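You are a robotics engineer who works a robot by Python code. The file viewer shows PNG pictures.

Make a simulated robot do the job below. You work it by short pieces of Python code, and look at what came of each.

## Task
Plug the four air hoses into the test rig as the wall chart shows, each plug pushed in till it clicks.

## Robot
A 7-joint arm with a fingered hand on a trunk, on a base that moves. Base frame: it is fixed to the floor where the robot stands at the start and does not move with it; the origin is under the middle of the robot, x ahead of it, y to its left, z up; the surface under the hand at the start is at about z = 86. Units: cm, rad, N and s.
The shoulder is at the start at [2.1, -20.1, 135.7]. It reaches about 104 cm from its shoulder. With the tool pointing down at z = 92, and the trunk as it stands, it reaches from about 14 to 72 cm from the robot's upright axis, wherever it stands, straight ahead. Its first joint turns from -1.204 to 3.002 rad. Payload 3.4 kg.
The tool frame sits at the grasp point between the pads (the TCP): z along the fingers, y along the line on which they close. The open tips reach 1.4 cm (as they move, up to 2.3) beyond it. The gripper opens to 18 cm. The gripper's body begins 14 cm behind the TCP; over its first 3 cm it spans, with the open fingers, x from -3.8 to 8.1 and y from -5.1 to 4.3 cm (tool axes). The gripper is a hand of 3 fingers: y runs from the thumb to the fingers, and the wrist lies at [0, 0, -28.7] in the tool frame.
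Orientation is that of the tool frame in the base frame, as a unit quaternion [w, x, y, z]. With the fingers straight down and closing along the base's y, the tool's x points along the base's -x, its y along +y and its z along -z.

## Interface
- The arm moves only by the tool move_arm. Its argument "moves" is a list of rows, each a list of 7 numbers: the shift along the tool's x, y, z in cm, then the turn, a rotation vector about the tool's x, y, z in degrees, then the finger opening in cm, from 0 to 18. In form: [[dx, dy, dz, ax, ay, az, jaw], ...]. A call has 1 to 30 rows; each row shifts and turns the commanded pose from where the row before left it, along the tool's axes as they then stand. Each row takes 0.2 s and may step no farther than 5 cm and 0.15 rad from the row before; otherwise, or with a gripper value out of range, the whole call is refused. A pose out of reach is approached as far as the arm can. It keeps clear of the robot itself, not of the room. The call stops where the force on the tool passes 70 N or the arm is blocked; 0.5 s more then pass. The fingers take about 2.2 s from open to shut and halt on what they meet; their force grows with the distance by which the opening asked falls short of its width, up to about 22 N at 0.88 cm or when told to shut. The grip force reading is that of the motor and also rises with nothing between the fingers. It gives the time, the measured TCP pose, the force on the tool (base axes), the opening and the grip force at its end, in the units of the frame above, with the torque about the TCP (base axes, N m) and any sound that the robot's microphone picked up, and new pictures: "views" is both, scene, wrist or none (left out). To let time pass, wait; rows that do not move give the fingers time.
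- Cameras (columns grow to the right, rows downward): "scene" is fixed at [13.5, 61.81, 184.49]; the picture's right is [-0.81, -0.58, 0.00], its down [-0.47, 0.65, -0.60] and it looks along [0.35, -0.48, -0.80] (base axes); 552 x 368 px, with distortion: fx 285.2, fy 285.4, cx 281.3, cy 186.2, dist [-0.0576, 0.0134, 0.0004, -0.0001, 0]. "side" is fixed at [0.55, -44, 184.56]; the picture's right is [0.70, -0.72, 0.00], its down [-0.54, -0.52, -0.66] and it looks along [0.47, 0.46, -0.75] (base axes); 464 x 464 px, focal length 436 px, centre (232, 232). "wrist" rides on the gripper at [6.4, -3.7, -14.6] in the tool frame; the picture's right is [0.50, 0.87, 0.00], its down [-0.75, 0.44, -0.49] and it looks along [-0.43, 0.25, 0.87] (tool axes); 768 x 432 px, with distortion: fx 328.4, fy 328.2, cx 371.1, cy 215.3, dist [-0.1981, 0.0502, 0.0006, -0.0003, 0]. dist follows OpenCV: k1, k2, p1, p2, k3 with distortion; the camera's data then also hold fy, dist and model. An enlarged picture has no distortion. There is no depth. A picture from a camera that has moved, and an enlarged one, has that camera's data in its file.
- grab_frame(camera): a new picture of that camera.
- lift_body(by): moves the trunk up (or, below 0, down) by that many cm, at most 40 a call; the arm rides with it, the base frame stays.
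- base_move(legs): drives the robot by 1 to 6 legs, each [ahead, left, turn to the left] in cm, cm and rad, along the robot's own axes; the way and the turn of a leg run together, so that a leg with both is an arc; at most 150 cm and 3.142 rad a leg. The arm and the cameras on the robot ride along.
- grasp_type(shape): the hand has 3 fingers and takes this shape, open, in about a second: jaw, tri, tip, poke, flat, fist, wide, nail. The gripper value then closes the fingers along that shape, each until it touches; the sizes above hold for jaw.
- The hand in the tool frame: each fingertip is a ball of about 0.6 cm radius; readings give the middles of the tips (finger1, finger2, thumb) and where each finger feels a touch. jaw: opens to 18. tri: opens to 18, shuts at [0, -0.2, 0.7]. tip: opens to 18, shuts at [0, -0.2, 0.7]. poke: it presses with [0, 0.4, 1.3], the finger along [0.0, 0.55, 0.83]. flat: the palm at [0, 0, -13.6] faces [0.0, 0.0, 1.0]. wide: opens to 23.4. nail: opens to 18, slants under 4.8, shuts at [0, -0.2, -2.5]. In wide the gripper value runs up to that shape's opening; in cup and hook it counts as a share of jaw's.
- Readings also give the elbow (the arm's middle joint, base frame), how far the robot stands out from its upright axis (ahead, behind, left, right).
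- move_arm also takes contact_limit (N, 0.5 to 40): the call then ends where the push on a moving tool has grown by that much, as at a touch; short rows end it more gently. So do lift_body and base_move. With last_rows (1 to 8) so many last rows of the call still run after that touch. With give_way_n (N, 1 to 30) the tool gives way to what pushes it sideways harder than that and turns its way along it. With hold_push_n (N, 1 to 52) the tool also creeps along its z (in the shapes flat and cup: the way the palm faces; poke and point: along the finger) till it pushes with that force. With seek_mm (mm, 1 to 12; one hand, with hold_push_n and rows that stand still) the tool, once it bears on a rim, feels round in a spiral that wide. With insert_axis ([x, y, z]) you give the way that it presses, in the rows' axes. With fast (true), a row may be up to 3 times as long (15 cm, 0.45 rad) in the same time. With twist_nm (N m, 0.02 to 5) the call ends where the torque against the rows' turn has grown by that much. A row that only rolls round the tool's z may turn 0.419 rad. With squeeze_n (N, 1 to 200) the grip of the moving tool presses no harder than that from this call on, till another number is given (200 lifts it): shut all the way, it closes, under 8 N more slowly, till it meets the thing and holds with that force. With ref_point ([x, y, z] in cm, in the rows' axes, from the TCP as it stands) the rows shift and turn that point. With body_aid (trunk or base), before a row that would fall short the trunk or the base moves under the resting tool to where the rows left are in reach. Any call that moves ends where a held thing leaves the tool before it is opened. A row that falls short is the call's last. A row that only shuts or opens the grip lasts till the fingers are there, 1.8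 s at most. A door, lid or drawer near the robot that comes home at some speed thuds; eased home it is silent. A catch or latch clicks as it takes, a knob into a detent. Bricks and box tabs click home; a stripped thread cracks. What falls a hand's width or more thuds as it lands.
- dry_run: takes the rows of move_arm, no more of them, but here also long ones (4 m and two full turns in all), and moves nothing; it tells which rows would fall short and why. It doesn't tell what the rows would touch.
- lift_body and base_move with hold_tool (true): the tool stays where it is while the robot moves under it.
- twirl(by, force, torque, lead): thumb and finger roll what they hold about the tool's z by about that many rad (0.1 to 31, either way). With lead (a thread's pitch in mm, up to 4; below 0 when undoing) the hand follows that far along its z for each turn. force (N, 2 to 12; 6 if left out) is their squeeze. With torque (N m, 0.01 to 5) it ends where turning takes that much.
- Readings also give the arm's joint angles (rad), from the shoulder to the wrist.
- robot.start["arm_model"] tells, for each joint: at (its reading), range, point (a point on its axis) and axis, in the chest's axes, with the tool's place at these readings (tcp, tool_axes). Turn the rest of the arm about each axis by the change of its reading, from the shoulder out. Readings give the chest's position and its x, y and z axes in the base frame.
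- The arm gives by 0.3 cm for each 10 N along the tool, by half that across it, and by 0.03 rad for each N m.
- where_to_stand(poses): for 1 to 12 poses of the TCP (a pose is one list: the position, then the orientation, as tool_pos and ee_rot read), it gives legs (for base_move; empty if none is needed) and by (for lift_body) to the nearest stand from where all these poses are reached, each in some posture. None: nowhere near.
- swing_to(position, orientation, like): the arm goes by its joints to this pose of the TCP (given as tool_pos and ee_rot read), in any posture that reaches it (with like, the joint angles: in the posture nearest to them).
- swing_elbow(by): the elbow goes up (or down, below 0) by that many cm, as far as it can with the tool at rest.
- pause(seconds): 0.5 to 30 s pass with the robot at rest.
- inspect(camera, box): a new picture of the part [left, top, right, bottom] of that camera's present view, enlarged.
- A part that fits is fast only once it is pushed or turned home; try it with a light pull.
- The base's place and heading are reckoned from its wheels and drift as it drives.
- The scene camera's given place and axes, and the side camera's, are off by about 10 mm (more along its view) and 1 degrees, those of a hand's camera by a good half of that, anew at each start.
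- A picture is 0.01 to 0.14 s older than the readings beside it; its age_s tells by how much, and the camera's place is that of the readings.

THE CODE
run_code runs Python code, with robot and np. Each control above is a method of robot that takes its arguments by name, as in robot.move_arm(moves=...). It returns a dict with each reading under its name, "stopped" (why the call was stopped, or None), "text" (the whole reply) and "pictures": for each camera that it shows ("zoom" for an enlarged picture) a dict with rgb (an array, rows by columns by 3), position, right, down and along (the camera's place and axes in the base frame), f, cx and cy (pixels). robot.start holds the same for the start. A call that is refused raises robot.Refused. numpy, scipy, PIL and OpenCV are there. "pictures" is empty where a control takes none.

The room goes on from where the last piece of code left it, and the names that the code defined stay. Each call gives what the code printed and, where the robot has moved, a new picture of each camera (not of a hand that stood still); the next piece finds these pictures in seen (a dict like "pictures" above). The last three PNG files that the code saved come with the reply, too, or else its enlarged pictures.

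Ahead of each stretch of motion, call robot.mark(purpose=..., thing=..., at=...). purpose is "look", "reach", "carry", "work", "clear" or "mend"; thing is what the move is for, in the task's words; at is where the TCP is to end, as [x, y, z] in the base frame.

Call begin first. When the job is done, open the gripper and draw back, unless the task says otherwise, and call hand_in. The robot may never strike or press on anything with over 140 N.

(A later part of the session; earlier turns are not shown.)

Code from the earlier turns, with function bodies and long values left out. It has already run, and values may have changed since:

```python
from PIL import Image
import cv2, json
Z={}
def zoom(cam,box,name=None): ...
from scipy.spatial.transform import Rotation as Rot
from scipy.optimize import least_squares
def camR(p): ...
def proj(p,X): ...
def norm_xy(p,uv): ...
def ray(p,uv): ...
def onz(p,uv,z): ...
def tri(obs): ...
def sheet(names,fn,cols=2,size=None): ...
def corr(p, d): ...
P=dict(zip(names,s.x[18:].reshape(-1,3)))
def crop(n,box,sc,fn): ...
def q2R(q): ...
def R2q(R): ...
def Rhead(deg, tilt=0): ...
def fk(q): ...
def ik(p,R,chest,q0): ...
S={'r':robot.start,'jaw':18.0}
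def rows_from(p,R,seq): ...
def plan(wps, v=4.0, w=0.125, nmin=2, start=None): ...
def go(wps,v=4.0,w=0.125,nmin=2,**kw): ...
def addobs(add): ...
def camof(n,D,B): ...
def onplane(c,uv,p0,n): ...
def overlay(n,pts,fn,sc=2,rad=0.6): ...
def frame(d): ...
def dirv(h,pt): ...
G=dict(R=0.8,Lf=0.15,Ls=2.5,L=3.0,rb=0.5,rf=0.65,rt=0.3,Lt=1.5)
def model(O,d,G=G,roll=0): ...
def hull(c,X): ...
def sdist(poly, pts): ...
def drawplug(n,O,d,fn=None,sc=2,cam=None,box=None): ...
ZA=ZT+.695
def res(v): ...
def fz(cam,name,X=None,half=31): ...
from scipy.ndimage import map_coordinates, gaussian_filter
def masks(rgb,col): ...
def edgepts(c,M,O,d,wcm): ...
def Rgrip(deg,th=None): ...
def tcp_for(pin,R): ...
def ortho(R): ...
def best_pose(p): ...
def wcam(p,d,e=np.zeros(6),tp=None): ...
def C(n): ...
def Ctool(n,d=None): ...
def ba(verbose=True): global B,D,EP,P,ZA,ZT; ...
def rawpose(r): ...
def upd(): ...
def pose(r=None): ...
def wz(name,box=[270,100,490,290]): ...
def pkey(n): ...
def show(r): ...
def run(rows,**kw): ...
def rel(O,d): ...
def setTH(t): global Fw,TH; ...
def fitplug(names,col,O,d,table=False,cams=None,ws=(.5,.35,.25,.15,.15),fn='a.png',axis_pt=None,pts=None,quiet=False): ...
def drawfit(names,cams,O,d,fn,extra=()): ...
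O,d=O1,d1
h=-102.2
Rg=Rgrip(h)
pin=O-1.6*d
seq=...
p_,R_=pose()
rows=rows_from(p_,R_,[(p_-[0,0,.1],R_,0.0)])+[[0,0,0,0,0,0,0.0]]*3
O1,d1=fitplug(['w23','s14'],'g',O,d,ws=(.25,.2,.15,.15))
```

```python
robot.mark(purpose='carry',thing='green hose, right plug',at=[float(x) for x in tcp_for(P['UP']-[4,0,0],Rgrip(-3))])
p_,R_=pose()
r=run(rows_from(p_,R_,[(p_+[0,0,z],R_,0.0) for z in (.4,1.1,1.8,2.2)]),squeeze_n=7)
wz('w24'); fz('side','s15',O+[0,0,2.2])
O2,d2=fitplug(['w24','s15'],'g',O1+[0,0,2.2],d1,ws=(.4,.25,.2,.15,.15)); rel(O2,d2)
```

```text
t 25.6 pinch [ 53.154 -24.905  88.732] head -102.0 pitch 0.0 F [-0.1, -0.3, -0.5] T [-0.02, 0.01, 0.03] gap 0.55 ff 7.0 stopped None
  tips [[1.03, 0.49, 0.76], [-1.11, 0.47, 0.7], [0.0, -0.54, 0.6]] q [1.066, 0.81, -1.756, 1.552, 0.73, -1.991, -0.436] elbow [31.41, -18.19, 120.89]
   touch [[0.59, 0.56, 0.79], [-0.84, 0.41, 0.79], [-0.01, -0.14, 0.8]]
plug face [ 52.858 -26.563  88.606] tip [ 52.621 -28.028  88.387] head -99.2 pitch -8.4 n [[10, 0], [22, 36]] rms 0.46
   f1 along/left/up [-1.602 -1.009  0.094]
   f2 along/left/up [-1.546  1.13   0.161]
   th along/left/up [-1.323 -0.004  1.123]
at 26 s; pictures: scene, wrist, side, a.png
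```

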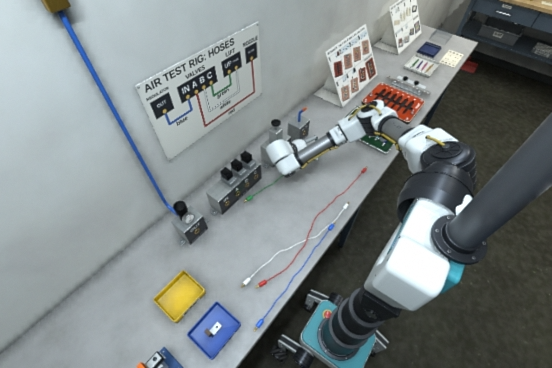

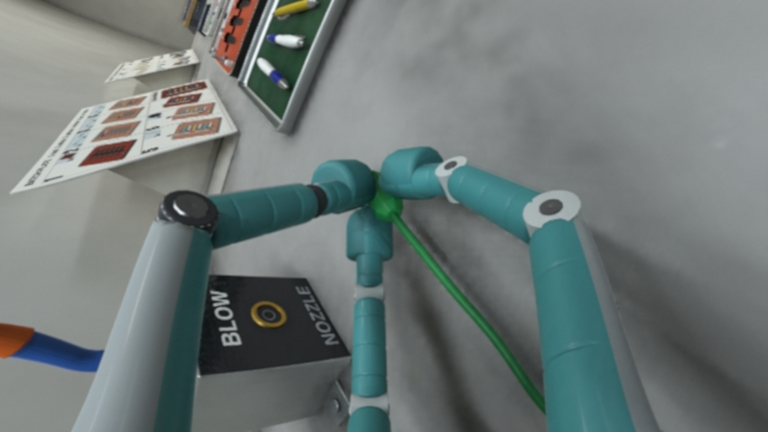

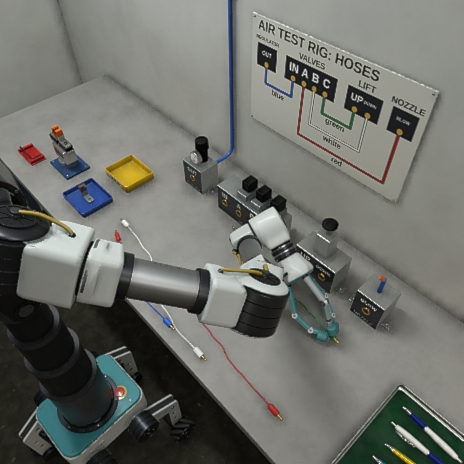

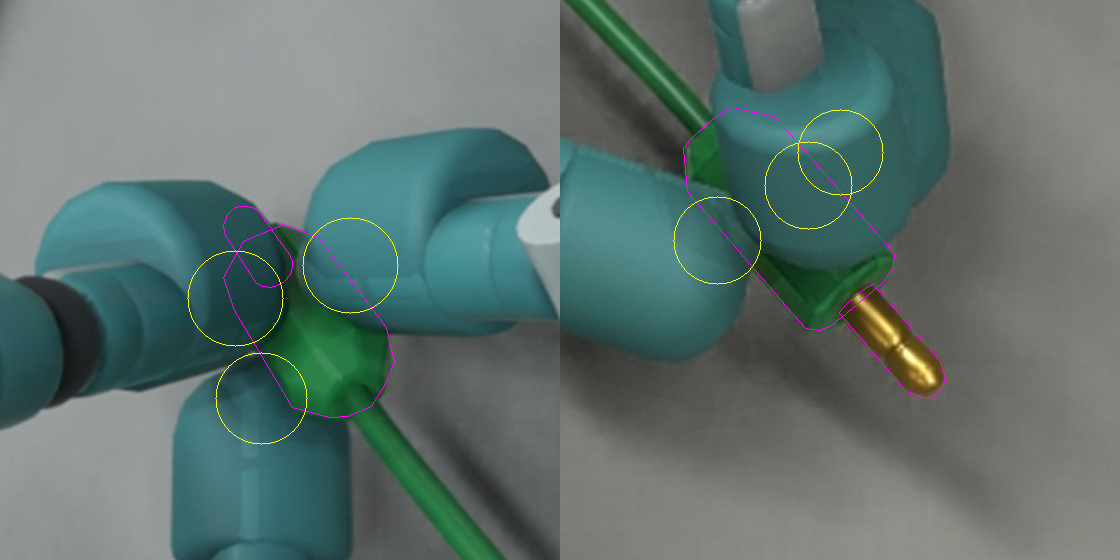

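```python
def intool(O,d):
    p,R=pose(); return R.T@(O-p),R.T@d
Ot,dt=intool(O2,d2); print(Ot,dt,np.degrees(np.arctan2(dt[2],-dt[1])))
PORTS=['OUT','IN','A','B','C','UP','DOWN','BLOW']
A_=np.polyfit([P[k][1] for k in PORTS],[P[k][0] for k in PORTS],1); HN=-np.degrees(np.arctan(A_[0])); NN=dirv(np.radians(HN),0); print(HN)
def wp(pin,h,th,j=0.0):
    R=Rgrip(h,th); return (tcp_for(pin,R),R,j)
PIN=np.array([0,.5,.75])
wps=[wp([38.5,-26,92],-92,58),wp([47,-15,93],-40,64),wp(P['UP']-NN*6.2+[0,0,-.1],HN,68)]
rows=plan(wps,v=3.5); print(len(rows)); print(robot.dry_run(moves=rows)['text'])
```

```text
[-0.055  0.019  2.242] [-0.049 -0.367  0.929] 68.44726226478757
-2.8334218479167523
19
every row is in reach
fingertips at the last pose, as now bent (base frame): [[57.8, -8.9, 90.5], [57.9, -6.8, 90.5], [58.1, -7.9, 91.5]]
at 26 s; pictures: scene, wrist, side
```

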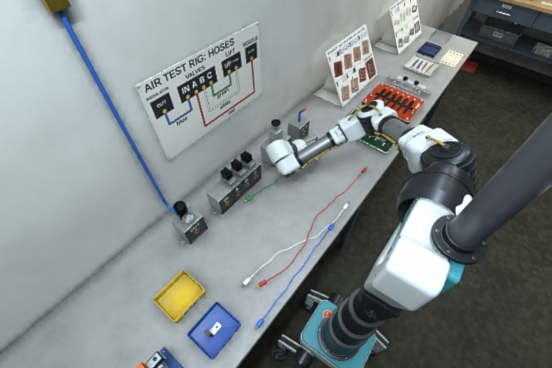

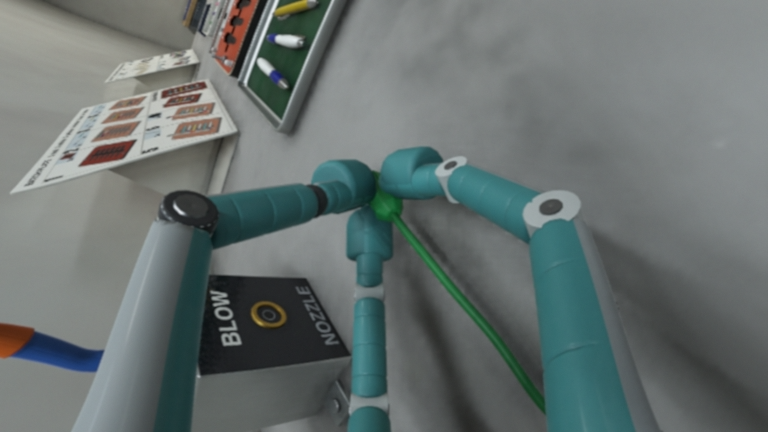

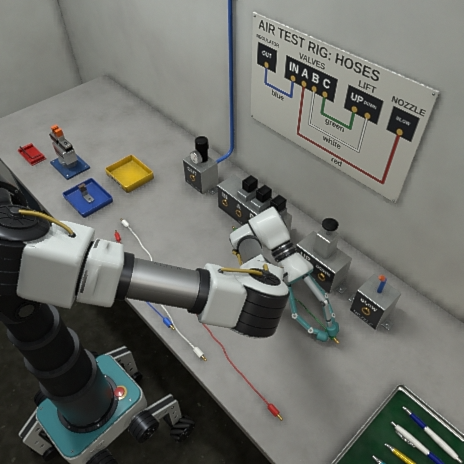

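```python
rows=plan(wps,v=3.0,w=.11)
r=run(rows)
p_,R_=pose(); Oe,de=p_+R_@Ot,R_@dt
wz('w25',[250,80,490,290]); fz('side','s16',Oe); fz('scene','c9',Oe)
sheet(['s16','c9'],'b.png'); Image.fromarray(Z['w25']['rgb']).save('c.png')
drawfit(['w25','s16','c9'],[C(n) for n in ['w25','s16','c9']],Oe,de,'a.png')
```

```text
t 30.5 pinch [57.909 -7.924 90.343] head -2.6 pitch 7.6 F [-0.6, -0.9, 0.2] T [-0.03, 0.0, -0.03] gap 0.65 ff 7.2 stopped None
  tips [[0.95, 0.47, 0.72], [-1.16, 0.63, 0.74], [-0.06, -0.33, 0.58]] q [0.976, 1.267, -2.093, 1.929, -0.848, -1.016, -0.784] elbow [17.11, -28.67, 126.78]
   touch [[0.63, 0.52, 0.71], [-0.7, 0.54, 0.69], [-0.01, 0.01, 0.8]]
at 30 s; pictures: scene, wrist, side, b.png, c.png, a.png
```

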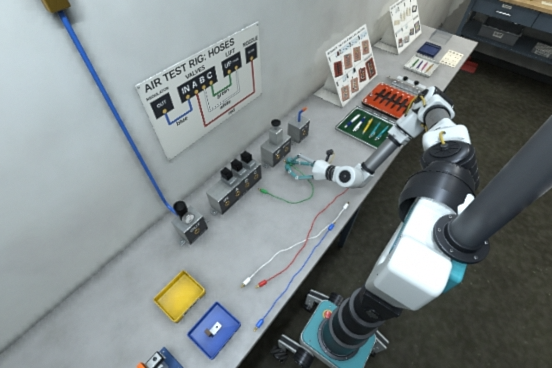

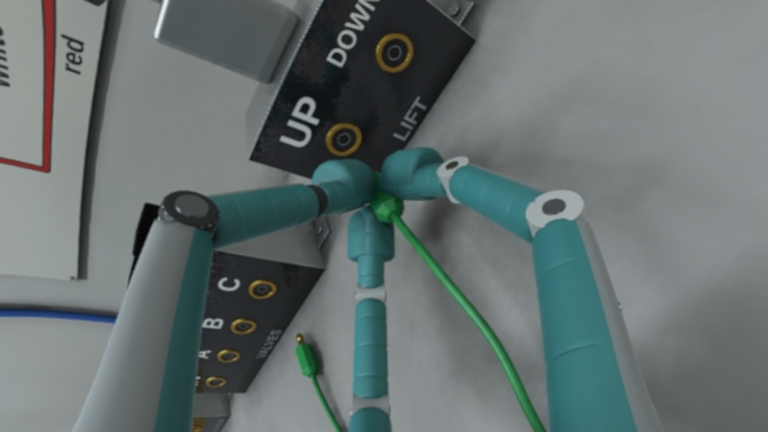

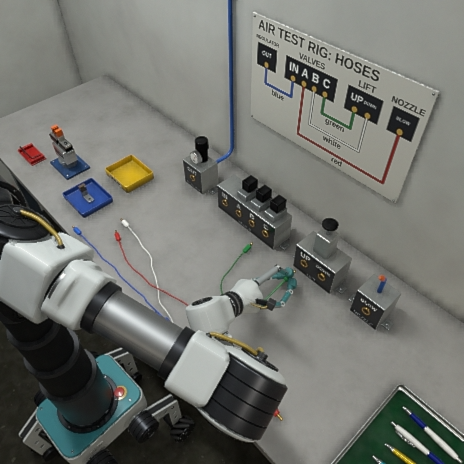

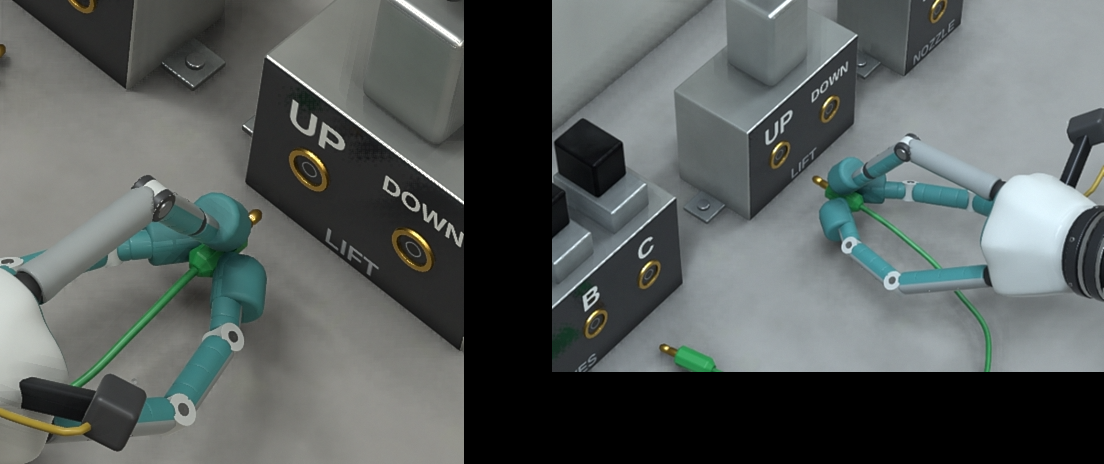

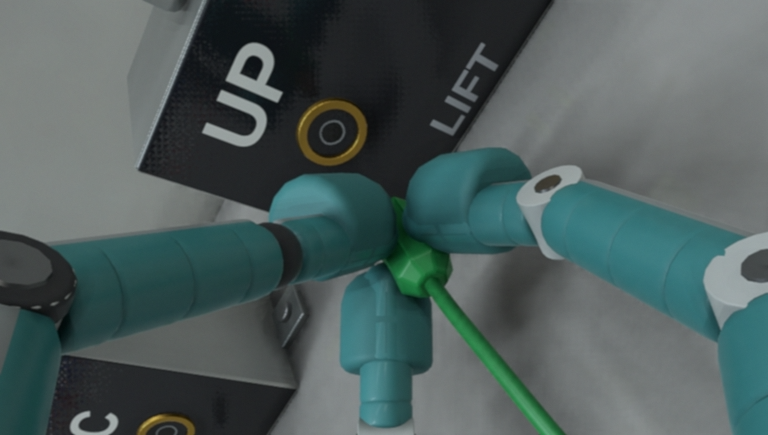

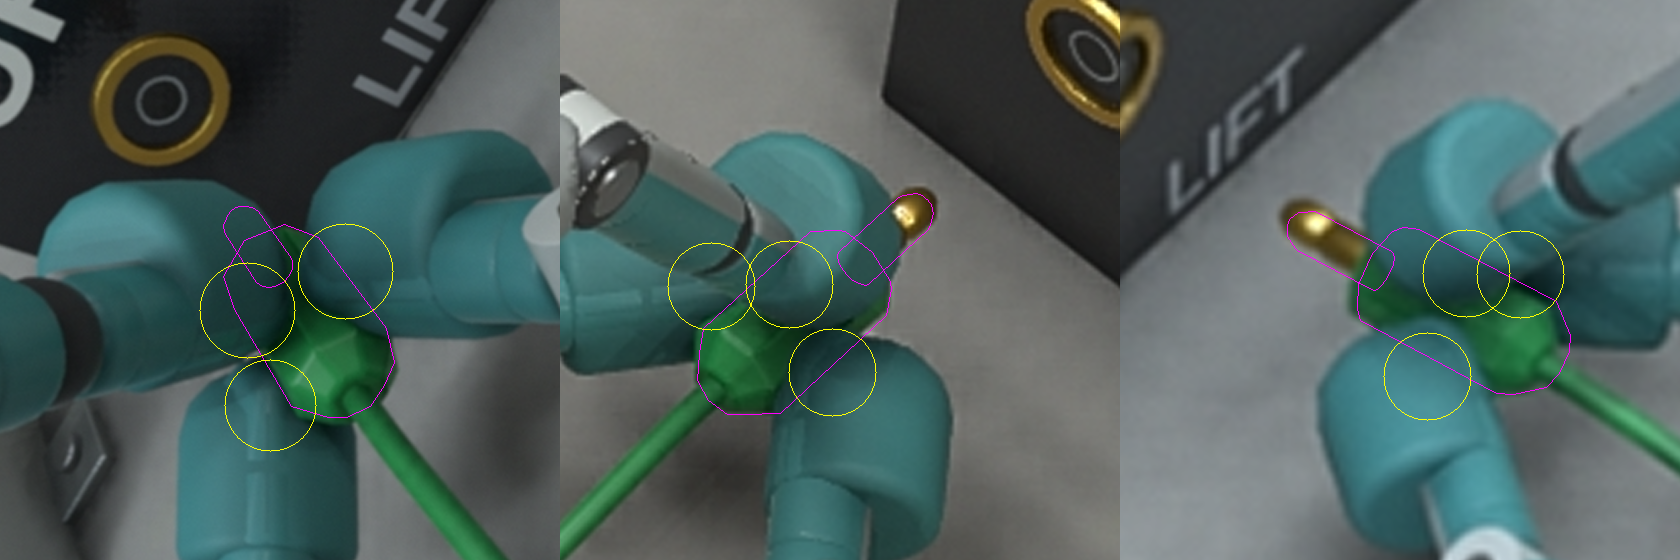

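```python
LL=np.cross([0,0,1.],NN); UU=np.array([0,0,1.])
def circ(X,r,hh=0,n=48):
    a=np.linspace(0,2*np.pi,n,endpoint=False); return X-NN*hh+r*(np.outer(np.cos(a),LL)+np.outer(np.sin(a),UU))
def findport(n,k,rng=.6,c=None):
    c=c or C(n); X=P[k]; g=gaussian_filter(Z[n]['rgb'].astype(float).min(2),0.8); sc=c['f']/np.linalg.norm(X-c['position'])
    a,b,b2=proj(c,circ(X,.36)),proj(c,circ(X,.55)),proj(c,circ(X,.17))
    def f(o):
        s=lambda u: map_coordinates(g,[u[:,1]+o[1],u[:,0]+o[0]],order=1,mode='nearest')
        return np.mean(np.clip(s(a)-np.maximum(s(b),s(b2)),-15,40))
    best=np.zeros(2)
    for R_,st_ in [(rng*sc,max(1,.04*sc)),(max(1,.04*sc),.25)]:
        gr=np.arange(-R_,R_+.01,st_); cand=[best+[x,y] for x in gr for y in gr]; sco=[f(o) for o in cand]; best=cand[int(np.argmax(sco))]
    return proj(c,X)+best,best,max(sco)
for n in ['w25','s16','c9']: print(n,findport(n,'UP'))
Z['w26']=dict(S['pic'])
wz('w27',[300,0,500,110]); wz('w28',[190,250,350,400])
for n,ks in [('w27',['DOWN']),('w28',['C','B','A']),('s16',['DOWN']),('c9',['DOWN','C','B'])]:
    for k in ks: print(n,k,findport(n,k))
sheet(['w27','w28'],'a.png',cols=1)
```

```text
w25 (array([331.891, 132.143]), array([0.75 , 2.736]), np.float64(36.28902189306853))
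s16 (array([309.064, 169.301]), array([-0.36, -0.61]), np.float64(27.660960191454603))
c9 (array([226.304, 148.361]), array([-2.112, -5.612]), np.float64(8.014350627665985))
w27 DOWN (array([353.986, 233.727]), array([1.25 , 5.403]), np.float64(39.51787383171487))
w28 C (array([388.681, 102.013]), array([1.   , 2.632]), np.float64(30.57669467157582))
w28 B (array([333.025, 202.694]), array([0.689, 2.439]), np.float64(27.708250571259217))
w28 A (array([285.723, 288.279]), array([-0.026,  2.724]), np.float64(23.70687274730051))
s16 DOWN (array([412.728, 248.925]), array([-0.066, -0.566]), np.float64(31.148453660915322))
c9 DOWN (array([275.956, 103.133]), array([-2.408, -5.158]), np.float64(8.61730463965398))
c9 C (array([ 94.537, 268.57 ]), array([-2.59, -5.59]), np.float64(11.760896680434712))
c9 B (array([ 41.252, 317.101]), array([-2.01, -6.51]), np.float64(14.05426404272807))
at 30 s; pictures: a.png
```

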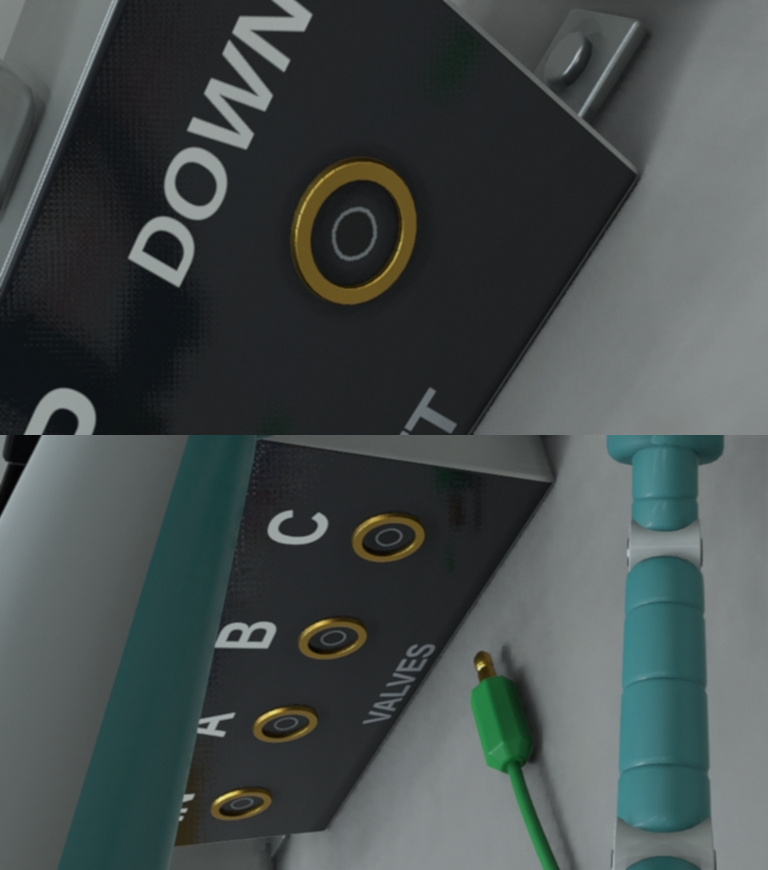

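```python
addobs({'w25':{'UP':(331.9,132.1),'lTL':(139,170)},'w27':{'DOWN':(354,233.7),'lBR':(637,175)},'w28':{'C':(388.7,102),'B':(333,202.7),'A':(285.7,288.3),'IN':(241,368),'vBR':(552,47),'vBL':(325,394)},'s16':{'UP':(309.1,169.3),'DOWN':(412.7,248.9)}})
for n in ['w21','w22']:
    uv,o,sc_=findport(n,'BLOW') if False else (None,None,None)
import re
ba(False)
cams=[C(n) for n in ['w25','s16','c9']]
O3,d3=fitplug(['w25','s16','c9'],'g',Oe,de,ws=(.3,.25,.2,.15,.15)); rel(O3,d3)
def offs(X,k): e=X-P[k]; return np.array([e@NN,e@LL,e[2]])
print('tip rel port (along,left,up)',offs(O3+1.5*d3,'UP'),'face',offs(O3,'UP'))
print(intool(O3,d3))
O4,d4=fitplug(['s16','c9'],'g',Oe,de,ws=(.3,.25,.2,.15,.15),fn=None); print(offs(O4+1.5*d4,'UP'))
```

```text
[[ 0.735  0.046 -0.025  0.002  0.012 -0.002]
 [-0.114 -0.54   1.35   0.    -0.01   0.009]
 [ 0.013 -0.117  1.276  0.001  0.005  0.004]] [0.224 0.038 0.007] 0.5687693838563302 table 86.11697182080398
[('lBL', 'w1', array([-0. ,  3.2])), ('ft', 'w11', array([ 1. , -0.5])), ('ft', 'w11', array([-1.2, -1.1])), ('ft', 'w11', array([0.2, 1.9])), ('ft', 'wt1', array([0.2, 0.1])), ('ft', 'wt2', array([1.9, 6.6])), ('ft', 'wt3', array([-0. , -3.5]))]
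[[ 0.002  0.     0.018  0.    -0.001  0.   ]
 [-0.043  0.016 -0.017  0.     0.001  0.   ]
 [ 0.006 -0.07  -0.026  0.     0.001 -0.   ]
 [ 0.014  0.081  0.002 -0.    -0.001 -0.   ]
 [ 0.012 -0.017  0.022 -0.    -0.    -0.   ]]
OUT [66.429 38.815 90.558]
IN [65.697 23.321 90.562]
A [65.405 17.325 90.553]
B [65.159 11.841 90.555]
C [64.892  6.322 90.558]
UP [64.187 -8.197 90.559]
DOWN [ 63.895 -14.177  90.558]
BLOW [ 63.23  -28.16   90.558]
plug face [59.51  -7.905 90.251] tip [61.008 -7.935 90.317] head -1.1 pitch 2.5 n [[11, 0], [13, 18], [16, 27]] rms 0.54
   f1 along/left/up [-1.634 -0.999  0.207]
   f2 along/left/up [-1.629  1.11   0.042]
   th along/left/up [-1.398  0.009  0.986]
tip rel port (along,left,up) [-3.188  0.105 -0.243] face [-4.686  0.06  -0.309]
(array([-0.092, -0.024,  2.263]), array([-0.026, -0.421,  0.907]))
plug face [59.503 -7.892 90.252] tip [61.001 -7.933 90.311] head -1.6 pitch 2.2 n [[13, 17], [17, 28]] rms 0.48
[-3.195  0.106 -0.249]
at 30 s; pictures: a.png
```

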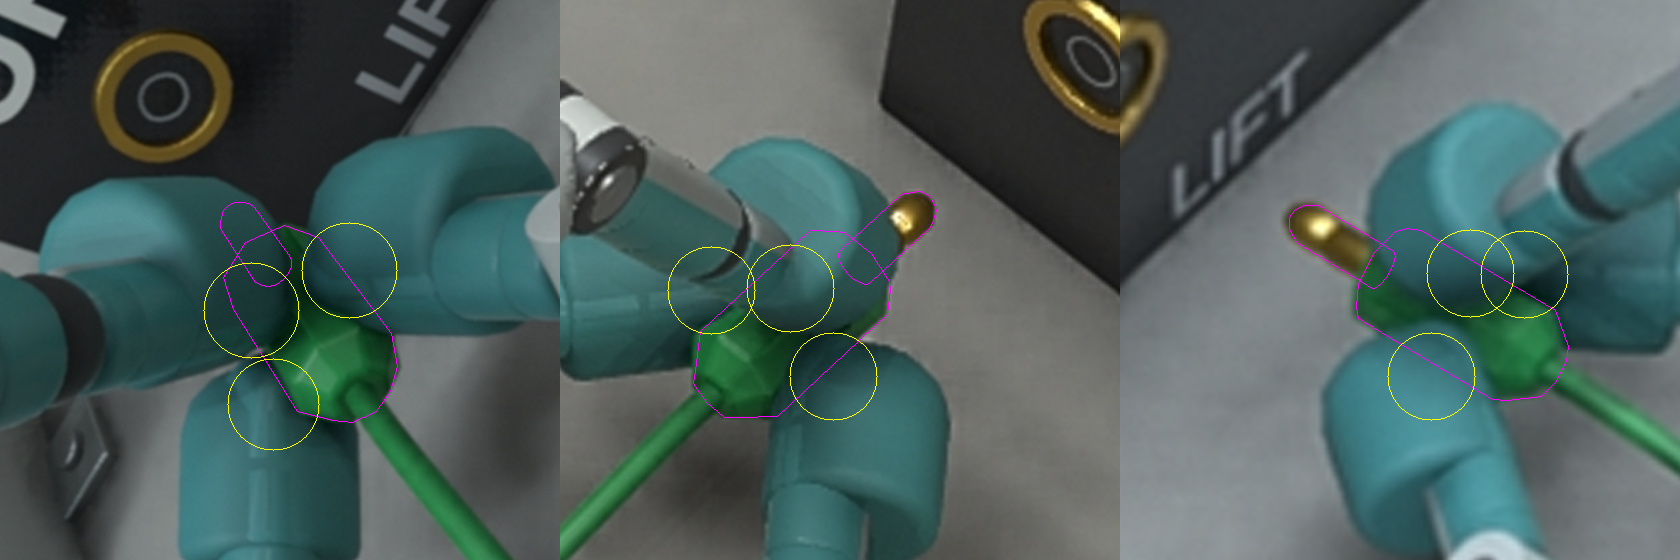

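```python
def aim(O,d,k,along,lat=0,up=0,base=None):
    p,R=base or pose(); tip=O+1.5*d
    ax=np.cross(d,NN); Q=Rot.from_rotvec(ax/np.linalg.norm(ax)*np.arcsin(np.linalg.norm(ax))).as_matrix()
    return P[k]+NN*along+LL*lat+UU*up+Q@(p-tip),Q@R,0.0
robot.mark(purpose='work',thing='green hose, plug into LIFT UP',at=[float(x) for x in aim(O3,d3,'UP',1.5)[0]])
p_,R_=pose(); Ot,dt=intool(O3,d3)
a=aim(O3,d3,'UP',-1.6); mid=((p_+a[0])/2,ortho(R_+a[1]),0.0)
seq=[mid]+[aim(O3,d3,'UP',s_) for s_ in [-1.6,-1.1,-.6,-.3,0,.3,.6,.9,1.2,1.5,1.7]]
r=run(rows_from(p_,R_,seq),contact_limit=4)
def look(tag,k,col,O=None,d=None,fit=True,use='wsc'):
    p,R=pose(); Oe,de=(p+R@Ot,R@dt) if O is None else (O,d); ns=[]
    if 'w' in use: wz('w'+tag,[290,100,470,250]); ns.append('w'+tag)
    if 's' in use: fz('side','s'+tag,Oe); ns.append('s'+tag)
    if 'c' in use: fz('scene','c'+tag,Oe); ns.append('c'+tag)
    print('expected tip',offs(Oe+1.5*de,k))
    if fit:
        Oe,de=fitplug(ns,col,Oe,de,ws=(.3,.25,.2,.15,.15),fn=None); print('fitted tip',offs(Oe+1.5*de,k),'face',offs(Oe,k)); rel(Oe,de)
    drawfit(ns,[C(n) for n in ns],Oe,de,'a.png',extra=[circ(P[k],1.08,.2)]); return Oe,de
O5,d5=look('30','UP','g',fit=False)
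```

```text
t 33.4 pinch [61.801 -8.191 90.909] head -4.3 pitch 5.5 F [2.5, -0.5, -0.9] T [-0.05, 0.02, -0.01] gap 0.63 ff 7.2 stopped stopped in row 11: the force on the tool changed by as much as was asked; the commanded pose now lies on the row's line, as far along as the tool got
  tips [[0.95, 0.47, 0.72], [-1.16, 0.63, 0.74], [-0.06, -0.33, 0.58]] q [1.056, 1.225, -2.087, 1.908, -0.695, -0.969, -0.857] elbow [19.12, -27.98, 126.53]
   touch [[0.61, 0.53, 0.77], [-0.7, 0.57, 0.71], [0.02, -0.03, 0.82]]
expected tip [ 0.713 -0.063  0.208]
at 33 s; pictures: scene, wrist, side, a.png
```

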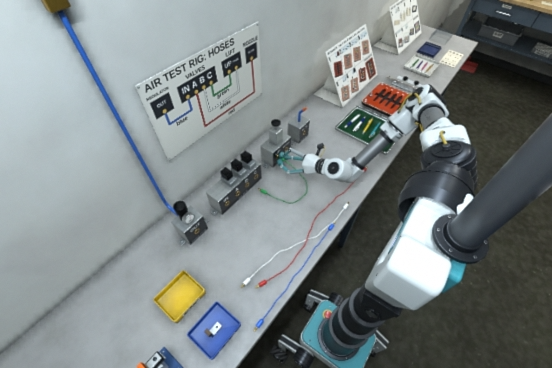

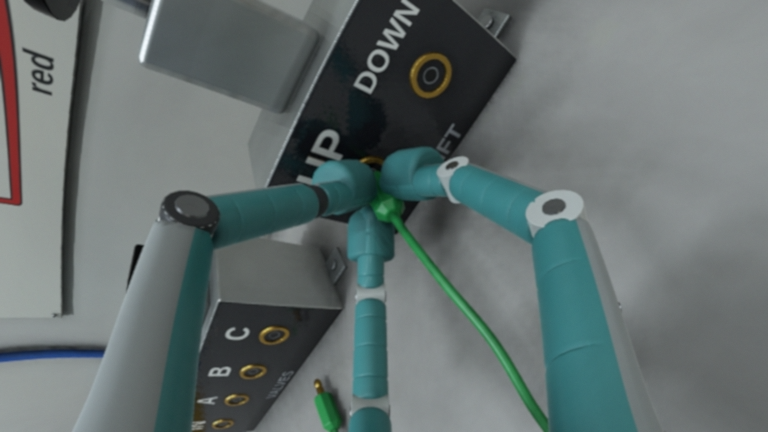

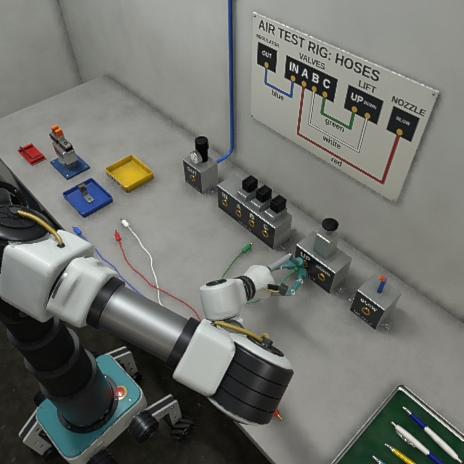

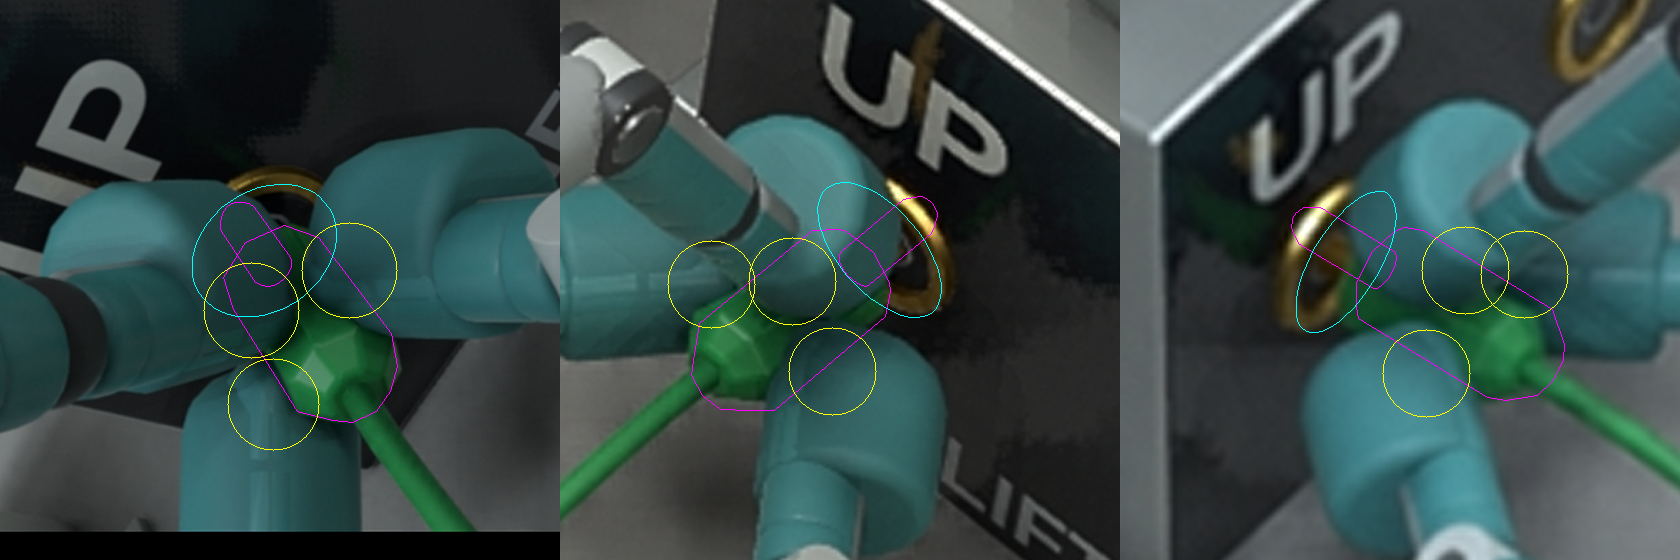

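```python
p_,R_=pose()
seq=[(p_+NN*s_,R_,0.0) for s_ in [.2,.4,.6,.8,1.0,1.15]]
r=run(rows_from(p_,R_,seq),contact_limit=12,squeeze_n=9)
print(r['text'])
O5,d5=look('31','UP','g',fit=True)
```

```text
t 35.0 pinch [62.242 -8.185 90.811] head -4.3 pitch 5.1 F [-10.5, -0.4, 1.1] T [0.03, 0.07, -0.01] gap 0.46 ff 8.2 stopped None
  tips [[0.95, 0.56, 0.65], [-1.16, 0.73, 0.63], [0.03, -0.3, 0.54]] q [1.059, 1.22, -2.08, 1.897, -0.677, -0.951, -0.864] elbow [19.35, -28.04, 126.74]
   touch [[0.59, 0.56, 0.62], [-0.73, 0.67, 0.68], [0.01, 0.07, 0.85]]
time_s: 35.0
tool_pos: [61.78, -8.11, 91.6]
ee_rot: [0.364, -0.573, 0.618, -0.396]
contact_force: [-10.5, -0.4, 1.1]
torque: [0.03, 0.07, -0.01]
finger_gap: 0.46
finger_force: 8.2
shape: jaw
fingertips: [[0.95, 0.56, 0.65], [-1.16, 0.73, 0.63], [0.03, -0.3, 0.54]]
touch: [[0.59, 0.56, 0.62], [-0.73, 0.67, 0.68], [0.01, 0.07, 0.85]]
joint angles: [1.059, 1.22, -2.08, 1.897, -0.677, -0.951, -0.864]
elbow: [19.35, -28.04, 126.74]
joints allow a turn about the tool's z of: [6.283, -2.269]
trunk travel left (down, up): [-46.4, 7.8]
robot x, y, heading: [4.08, 27.21, 0.006]
stands out: [59.1, 26.8, 26.1, 63.8]
chest position: [4.16, 26.34, 135.89]
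chest axes: [[1.0, 0.0048, -0.0035], [-0.0048, 1.0, 0.0054], [0.0035, -0.0054, 1.0]]
expected tip [ 1.151 -0.035  0.087]
plug face [63.851 -8.265 90.465] tip [65.315 -8.546 90.633] head -10.9 pitch 6.4 n [[9, 1], [10, 1], [7, 18]] rms 0.77
fitted tip [ 1.144 -0.293  0.074] face [-0.332 -0.084 -0.094]
   f1 along/left/up [-1.555 -1.182  0.515]
   f2 along/left/up [-1.899  0.903  0.398]
   th along/left/up [-1.307 -0.235  1.314]
at 35 s; pictures: scene, wrist, side, a.png
```

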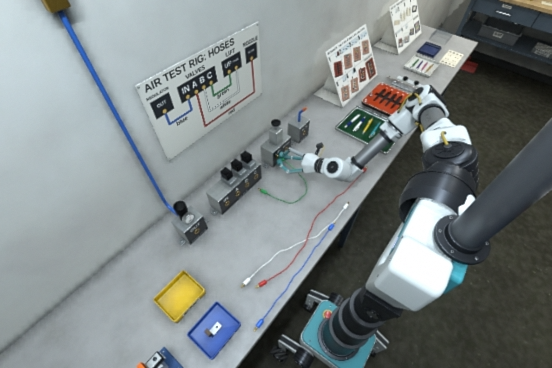

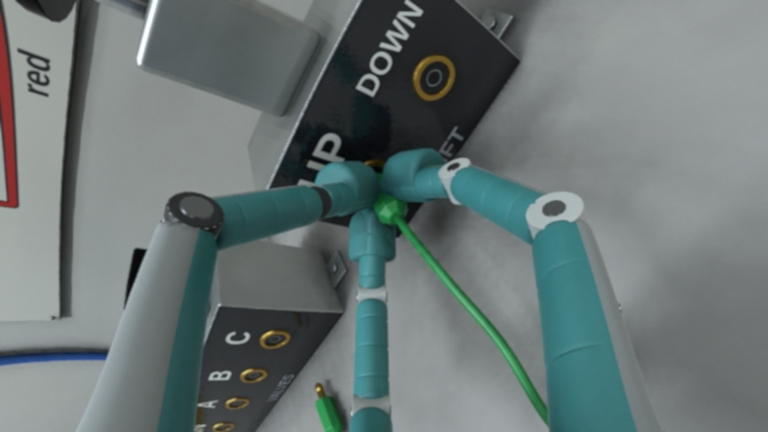

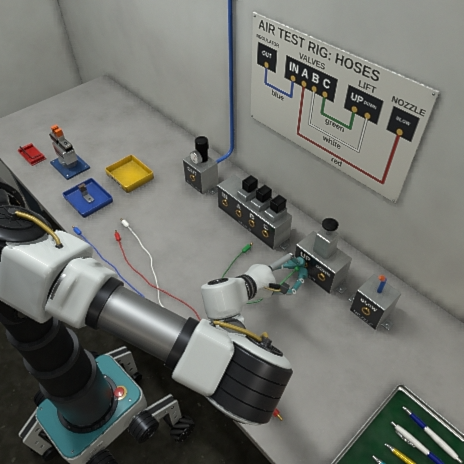

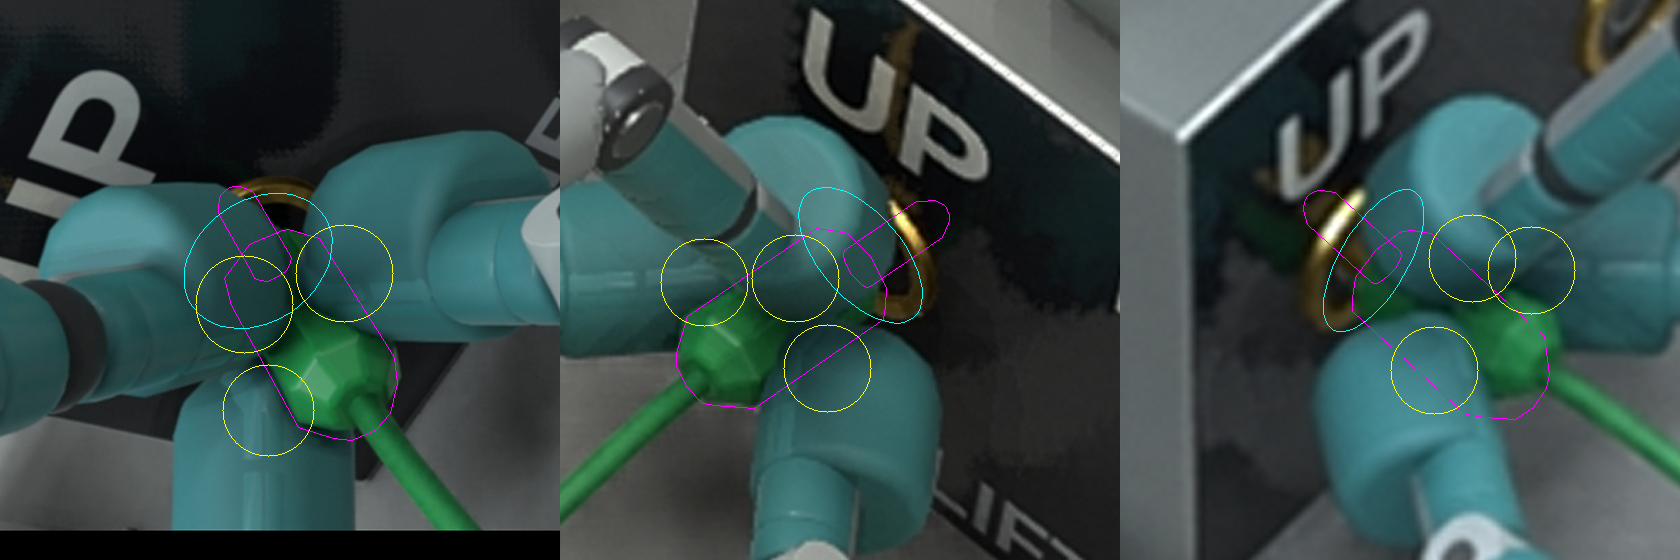

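```python
p_,R_=pose()
seq=[(p_+NN*s_,R_,0.0) for s_ in [.15,.3,.45,.6]]
r=run(rows_from(p_,R_,seq),contact_limit=12,squeeze_n=14)
print(r['text'])
O5,d5=look('32','UP','g',fit=False)
```

```text
t 36.1 pinch [62.839 -8.224 90.898] head -4.3 pitch 4.9 F [-11.6, -0.8, 2.4] T [-0.04, 0.08, -0.05] gap 0.52 ff 13.9 stopped None
  tips [[1.02, 0.7, 0.65], [-1.05, 0.67, 0.68], [0.02, -0.02, 0.55]] q [1.066, 1.213, -2.075, 1.888, -0.663, -0.942, -0.871] elbow [19.8, -27.79, 126.77]
   touch [[0.72, 0.7, 0.64], [-0.77, 0.64, 0.65], [0.05, 0.17, 0.62]]
   heard snap
time_s: 36.1
tool_pos: [62.33, -8.28, 91.69]
ee_rot: [0.364, -0.574, 0.618, -0.395]
contact_force: [-11.6, -0.8, 2.4]
torque: [-0.04, 0.08, -0.05]
finger_gap: 0.52
finger_force: 13.9
shape: jaw
fingertips: [[1.02, 0.7, 0.65], [-1.05, 0.67, 0.68], [0.02, -0.02, 0.55]]
touch: [[0.72, 0.7, 0.64], [-0.77, 0.64, 0.65], [0.05, 0.17, 0.62]]
joint angles: [1.066, 1.213, -2.075, 1.888, -0.663, -0.942, -0.871]
elbow: [19.8, -27.79, 126.77]
joints allow a turn about the tool's z of: [6.283, -2.269]
trunk travel left (down, up): [-46.4, 7.8]
robot x, y, heading: [4.08, 27.21, 0.006]
stands out: [59.6, 26.8, 26.1, 63.7]
chest position: [4.12, 26.33, 135.89]
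chest axes: [[1.0, 0.0049, -0.0032], [-0.0049, 1.0, 0.0054], [0.0032, -0.0054, 1.0]]
heard: snap
expected tip [ 1.749 -0.043  0.167]
at 36 s; pictures: scene, wrist, side, a.png
```

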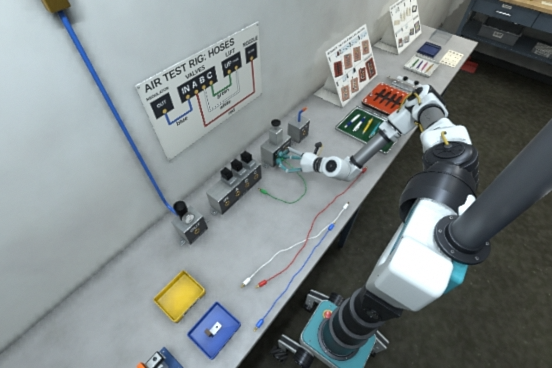

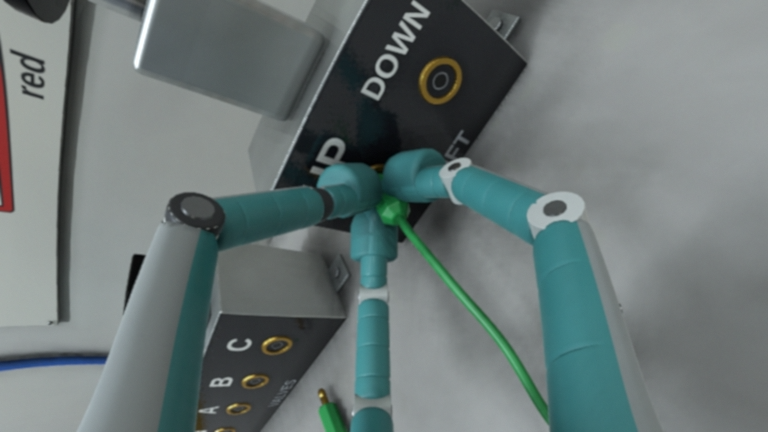

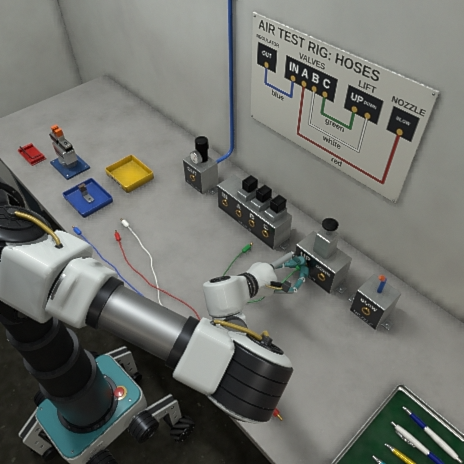

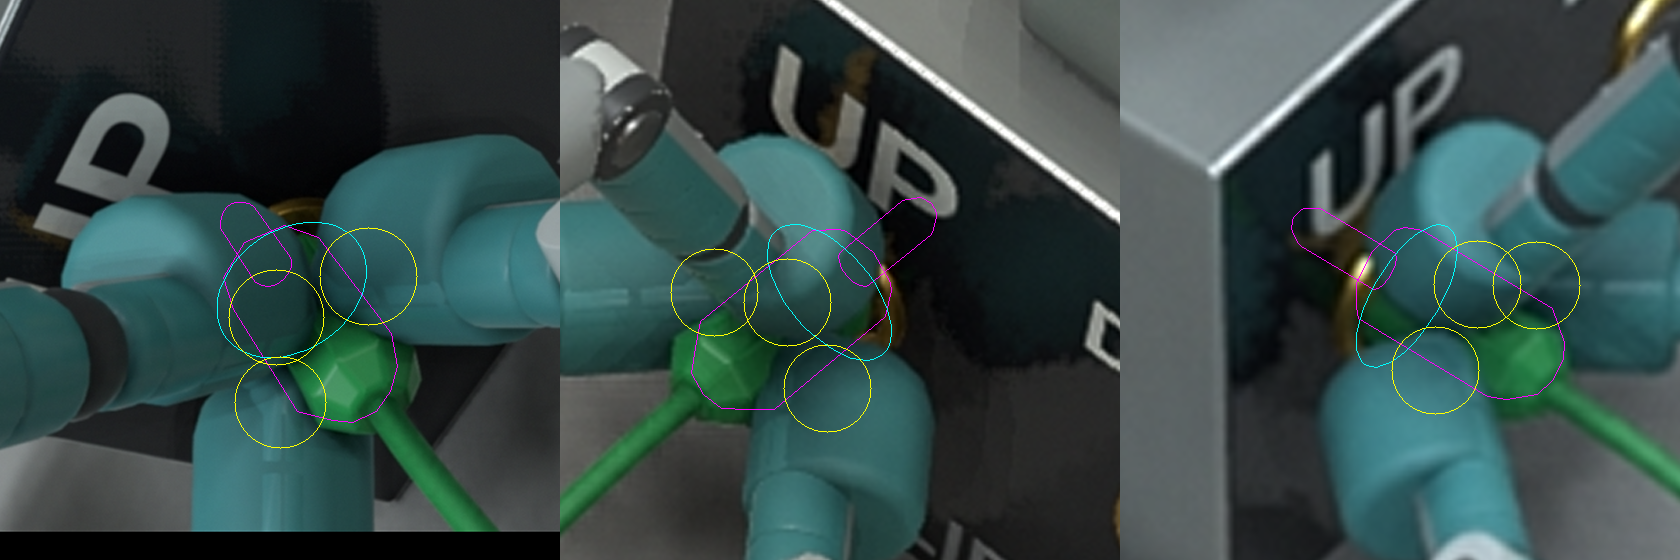

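```python
p_,R_=pose()
seq=[(p_-NN*s_,R_,0.0) for s_ in [.35,.7,.9,1.05]]
r=run(rows_from(p_,R_,seq),squeeze_n=9)
O5,d5=look('33','UP','g',O=P['UP'],d=NN,fit=False)
```

```text
t 37.4 pinch [62.579 -8.169 90.821] head -4.4 pitch 5.3 F [3.5, -1.3, -0.5] T [-0.02, -0.01, -0.03] gap 0.42 ff 9.1 stopped None
  tips [[1.03, 0.63, 0.78], [-1.11, 0.58, 0.71], [-0.01, -0.28, 0.59]] q [1.054, 1.218, -2.072, 1.895, -0.681, -0.955, -0.864] elbow [19.66, -28.04, 126.65]
   touch [[0.68, 0.56, 0.79], [-0.65, 0.64, 0.71], [0.02, 0.07, 0.73]]
expected tip [1.5 0.  0. ]
at 37 s; pictures: scene, wrist, side, a.png
```

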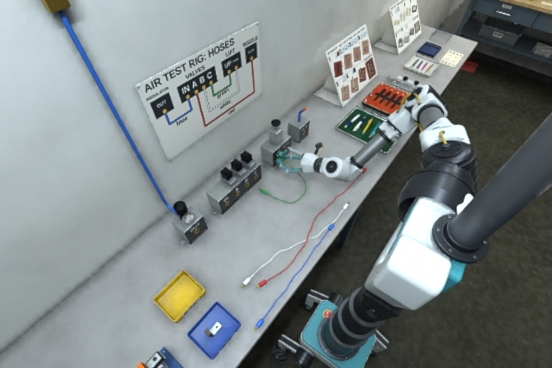

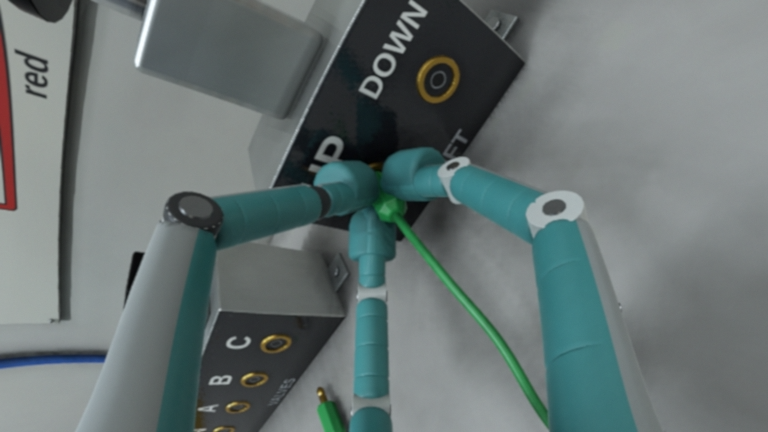

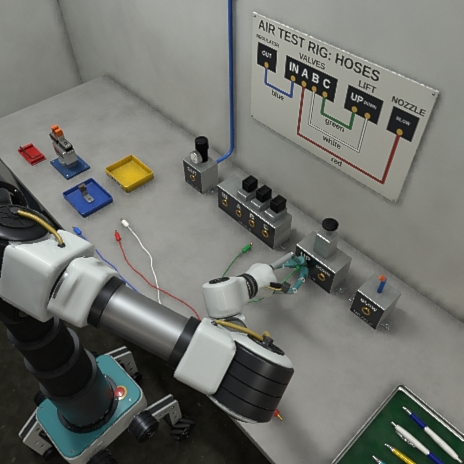

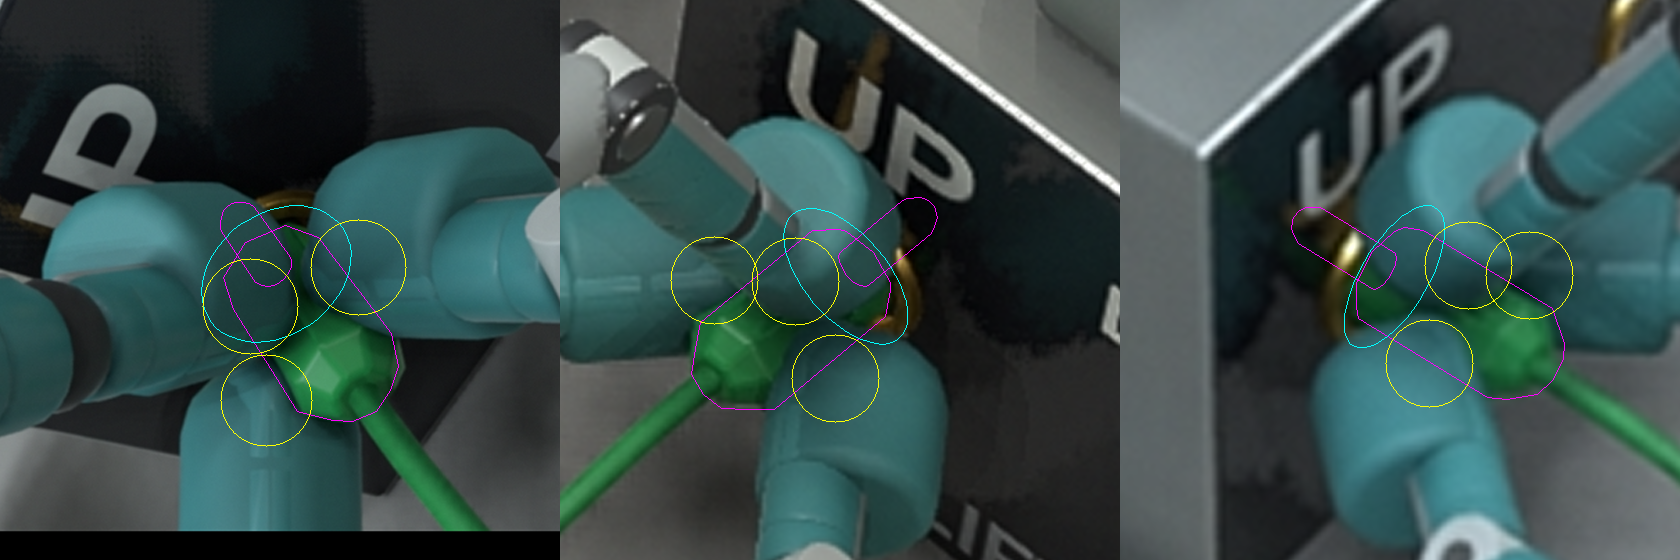

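```python
def guess(tip,back,cam):
    a,b=onz(cam,tip,ZA),onz(cam,back,ZA); d=(a-b)/np.linalg.norm(a-b); return (a+b)/2+d*.65,d
Z['w34']=dict(S['pic'])
O,d=guess((321,389),(334,435),C('w34')); print(O,d)
fz('side','s34',O); fz('scene','c34',O)
O,d=fitplug(['s34','c34'],'g',O,d,table=True,ws=(.8,.6,.4,.25,.15,.15))
sheet(['s34','c34'],'b.png')
```

```text
[60.73   8.296 86.812] [ 0.993 -0.12   0.   ]
plug face [60.738  8.518 86.812] tip [62.238  8.556 86.812] head 1.5 pitch -0.0 n [[60, 24], [60, 28]] rms 0.45
at 37 s; pictures: a.png, b.png
```

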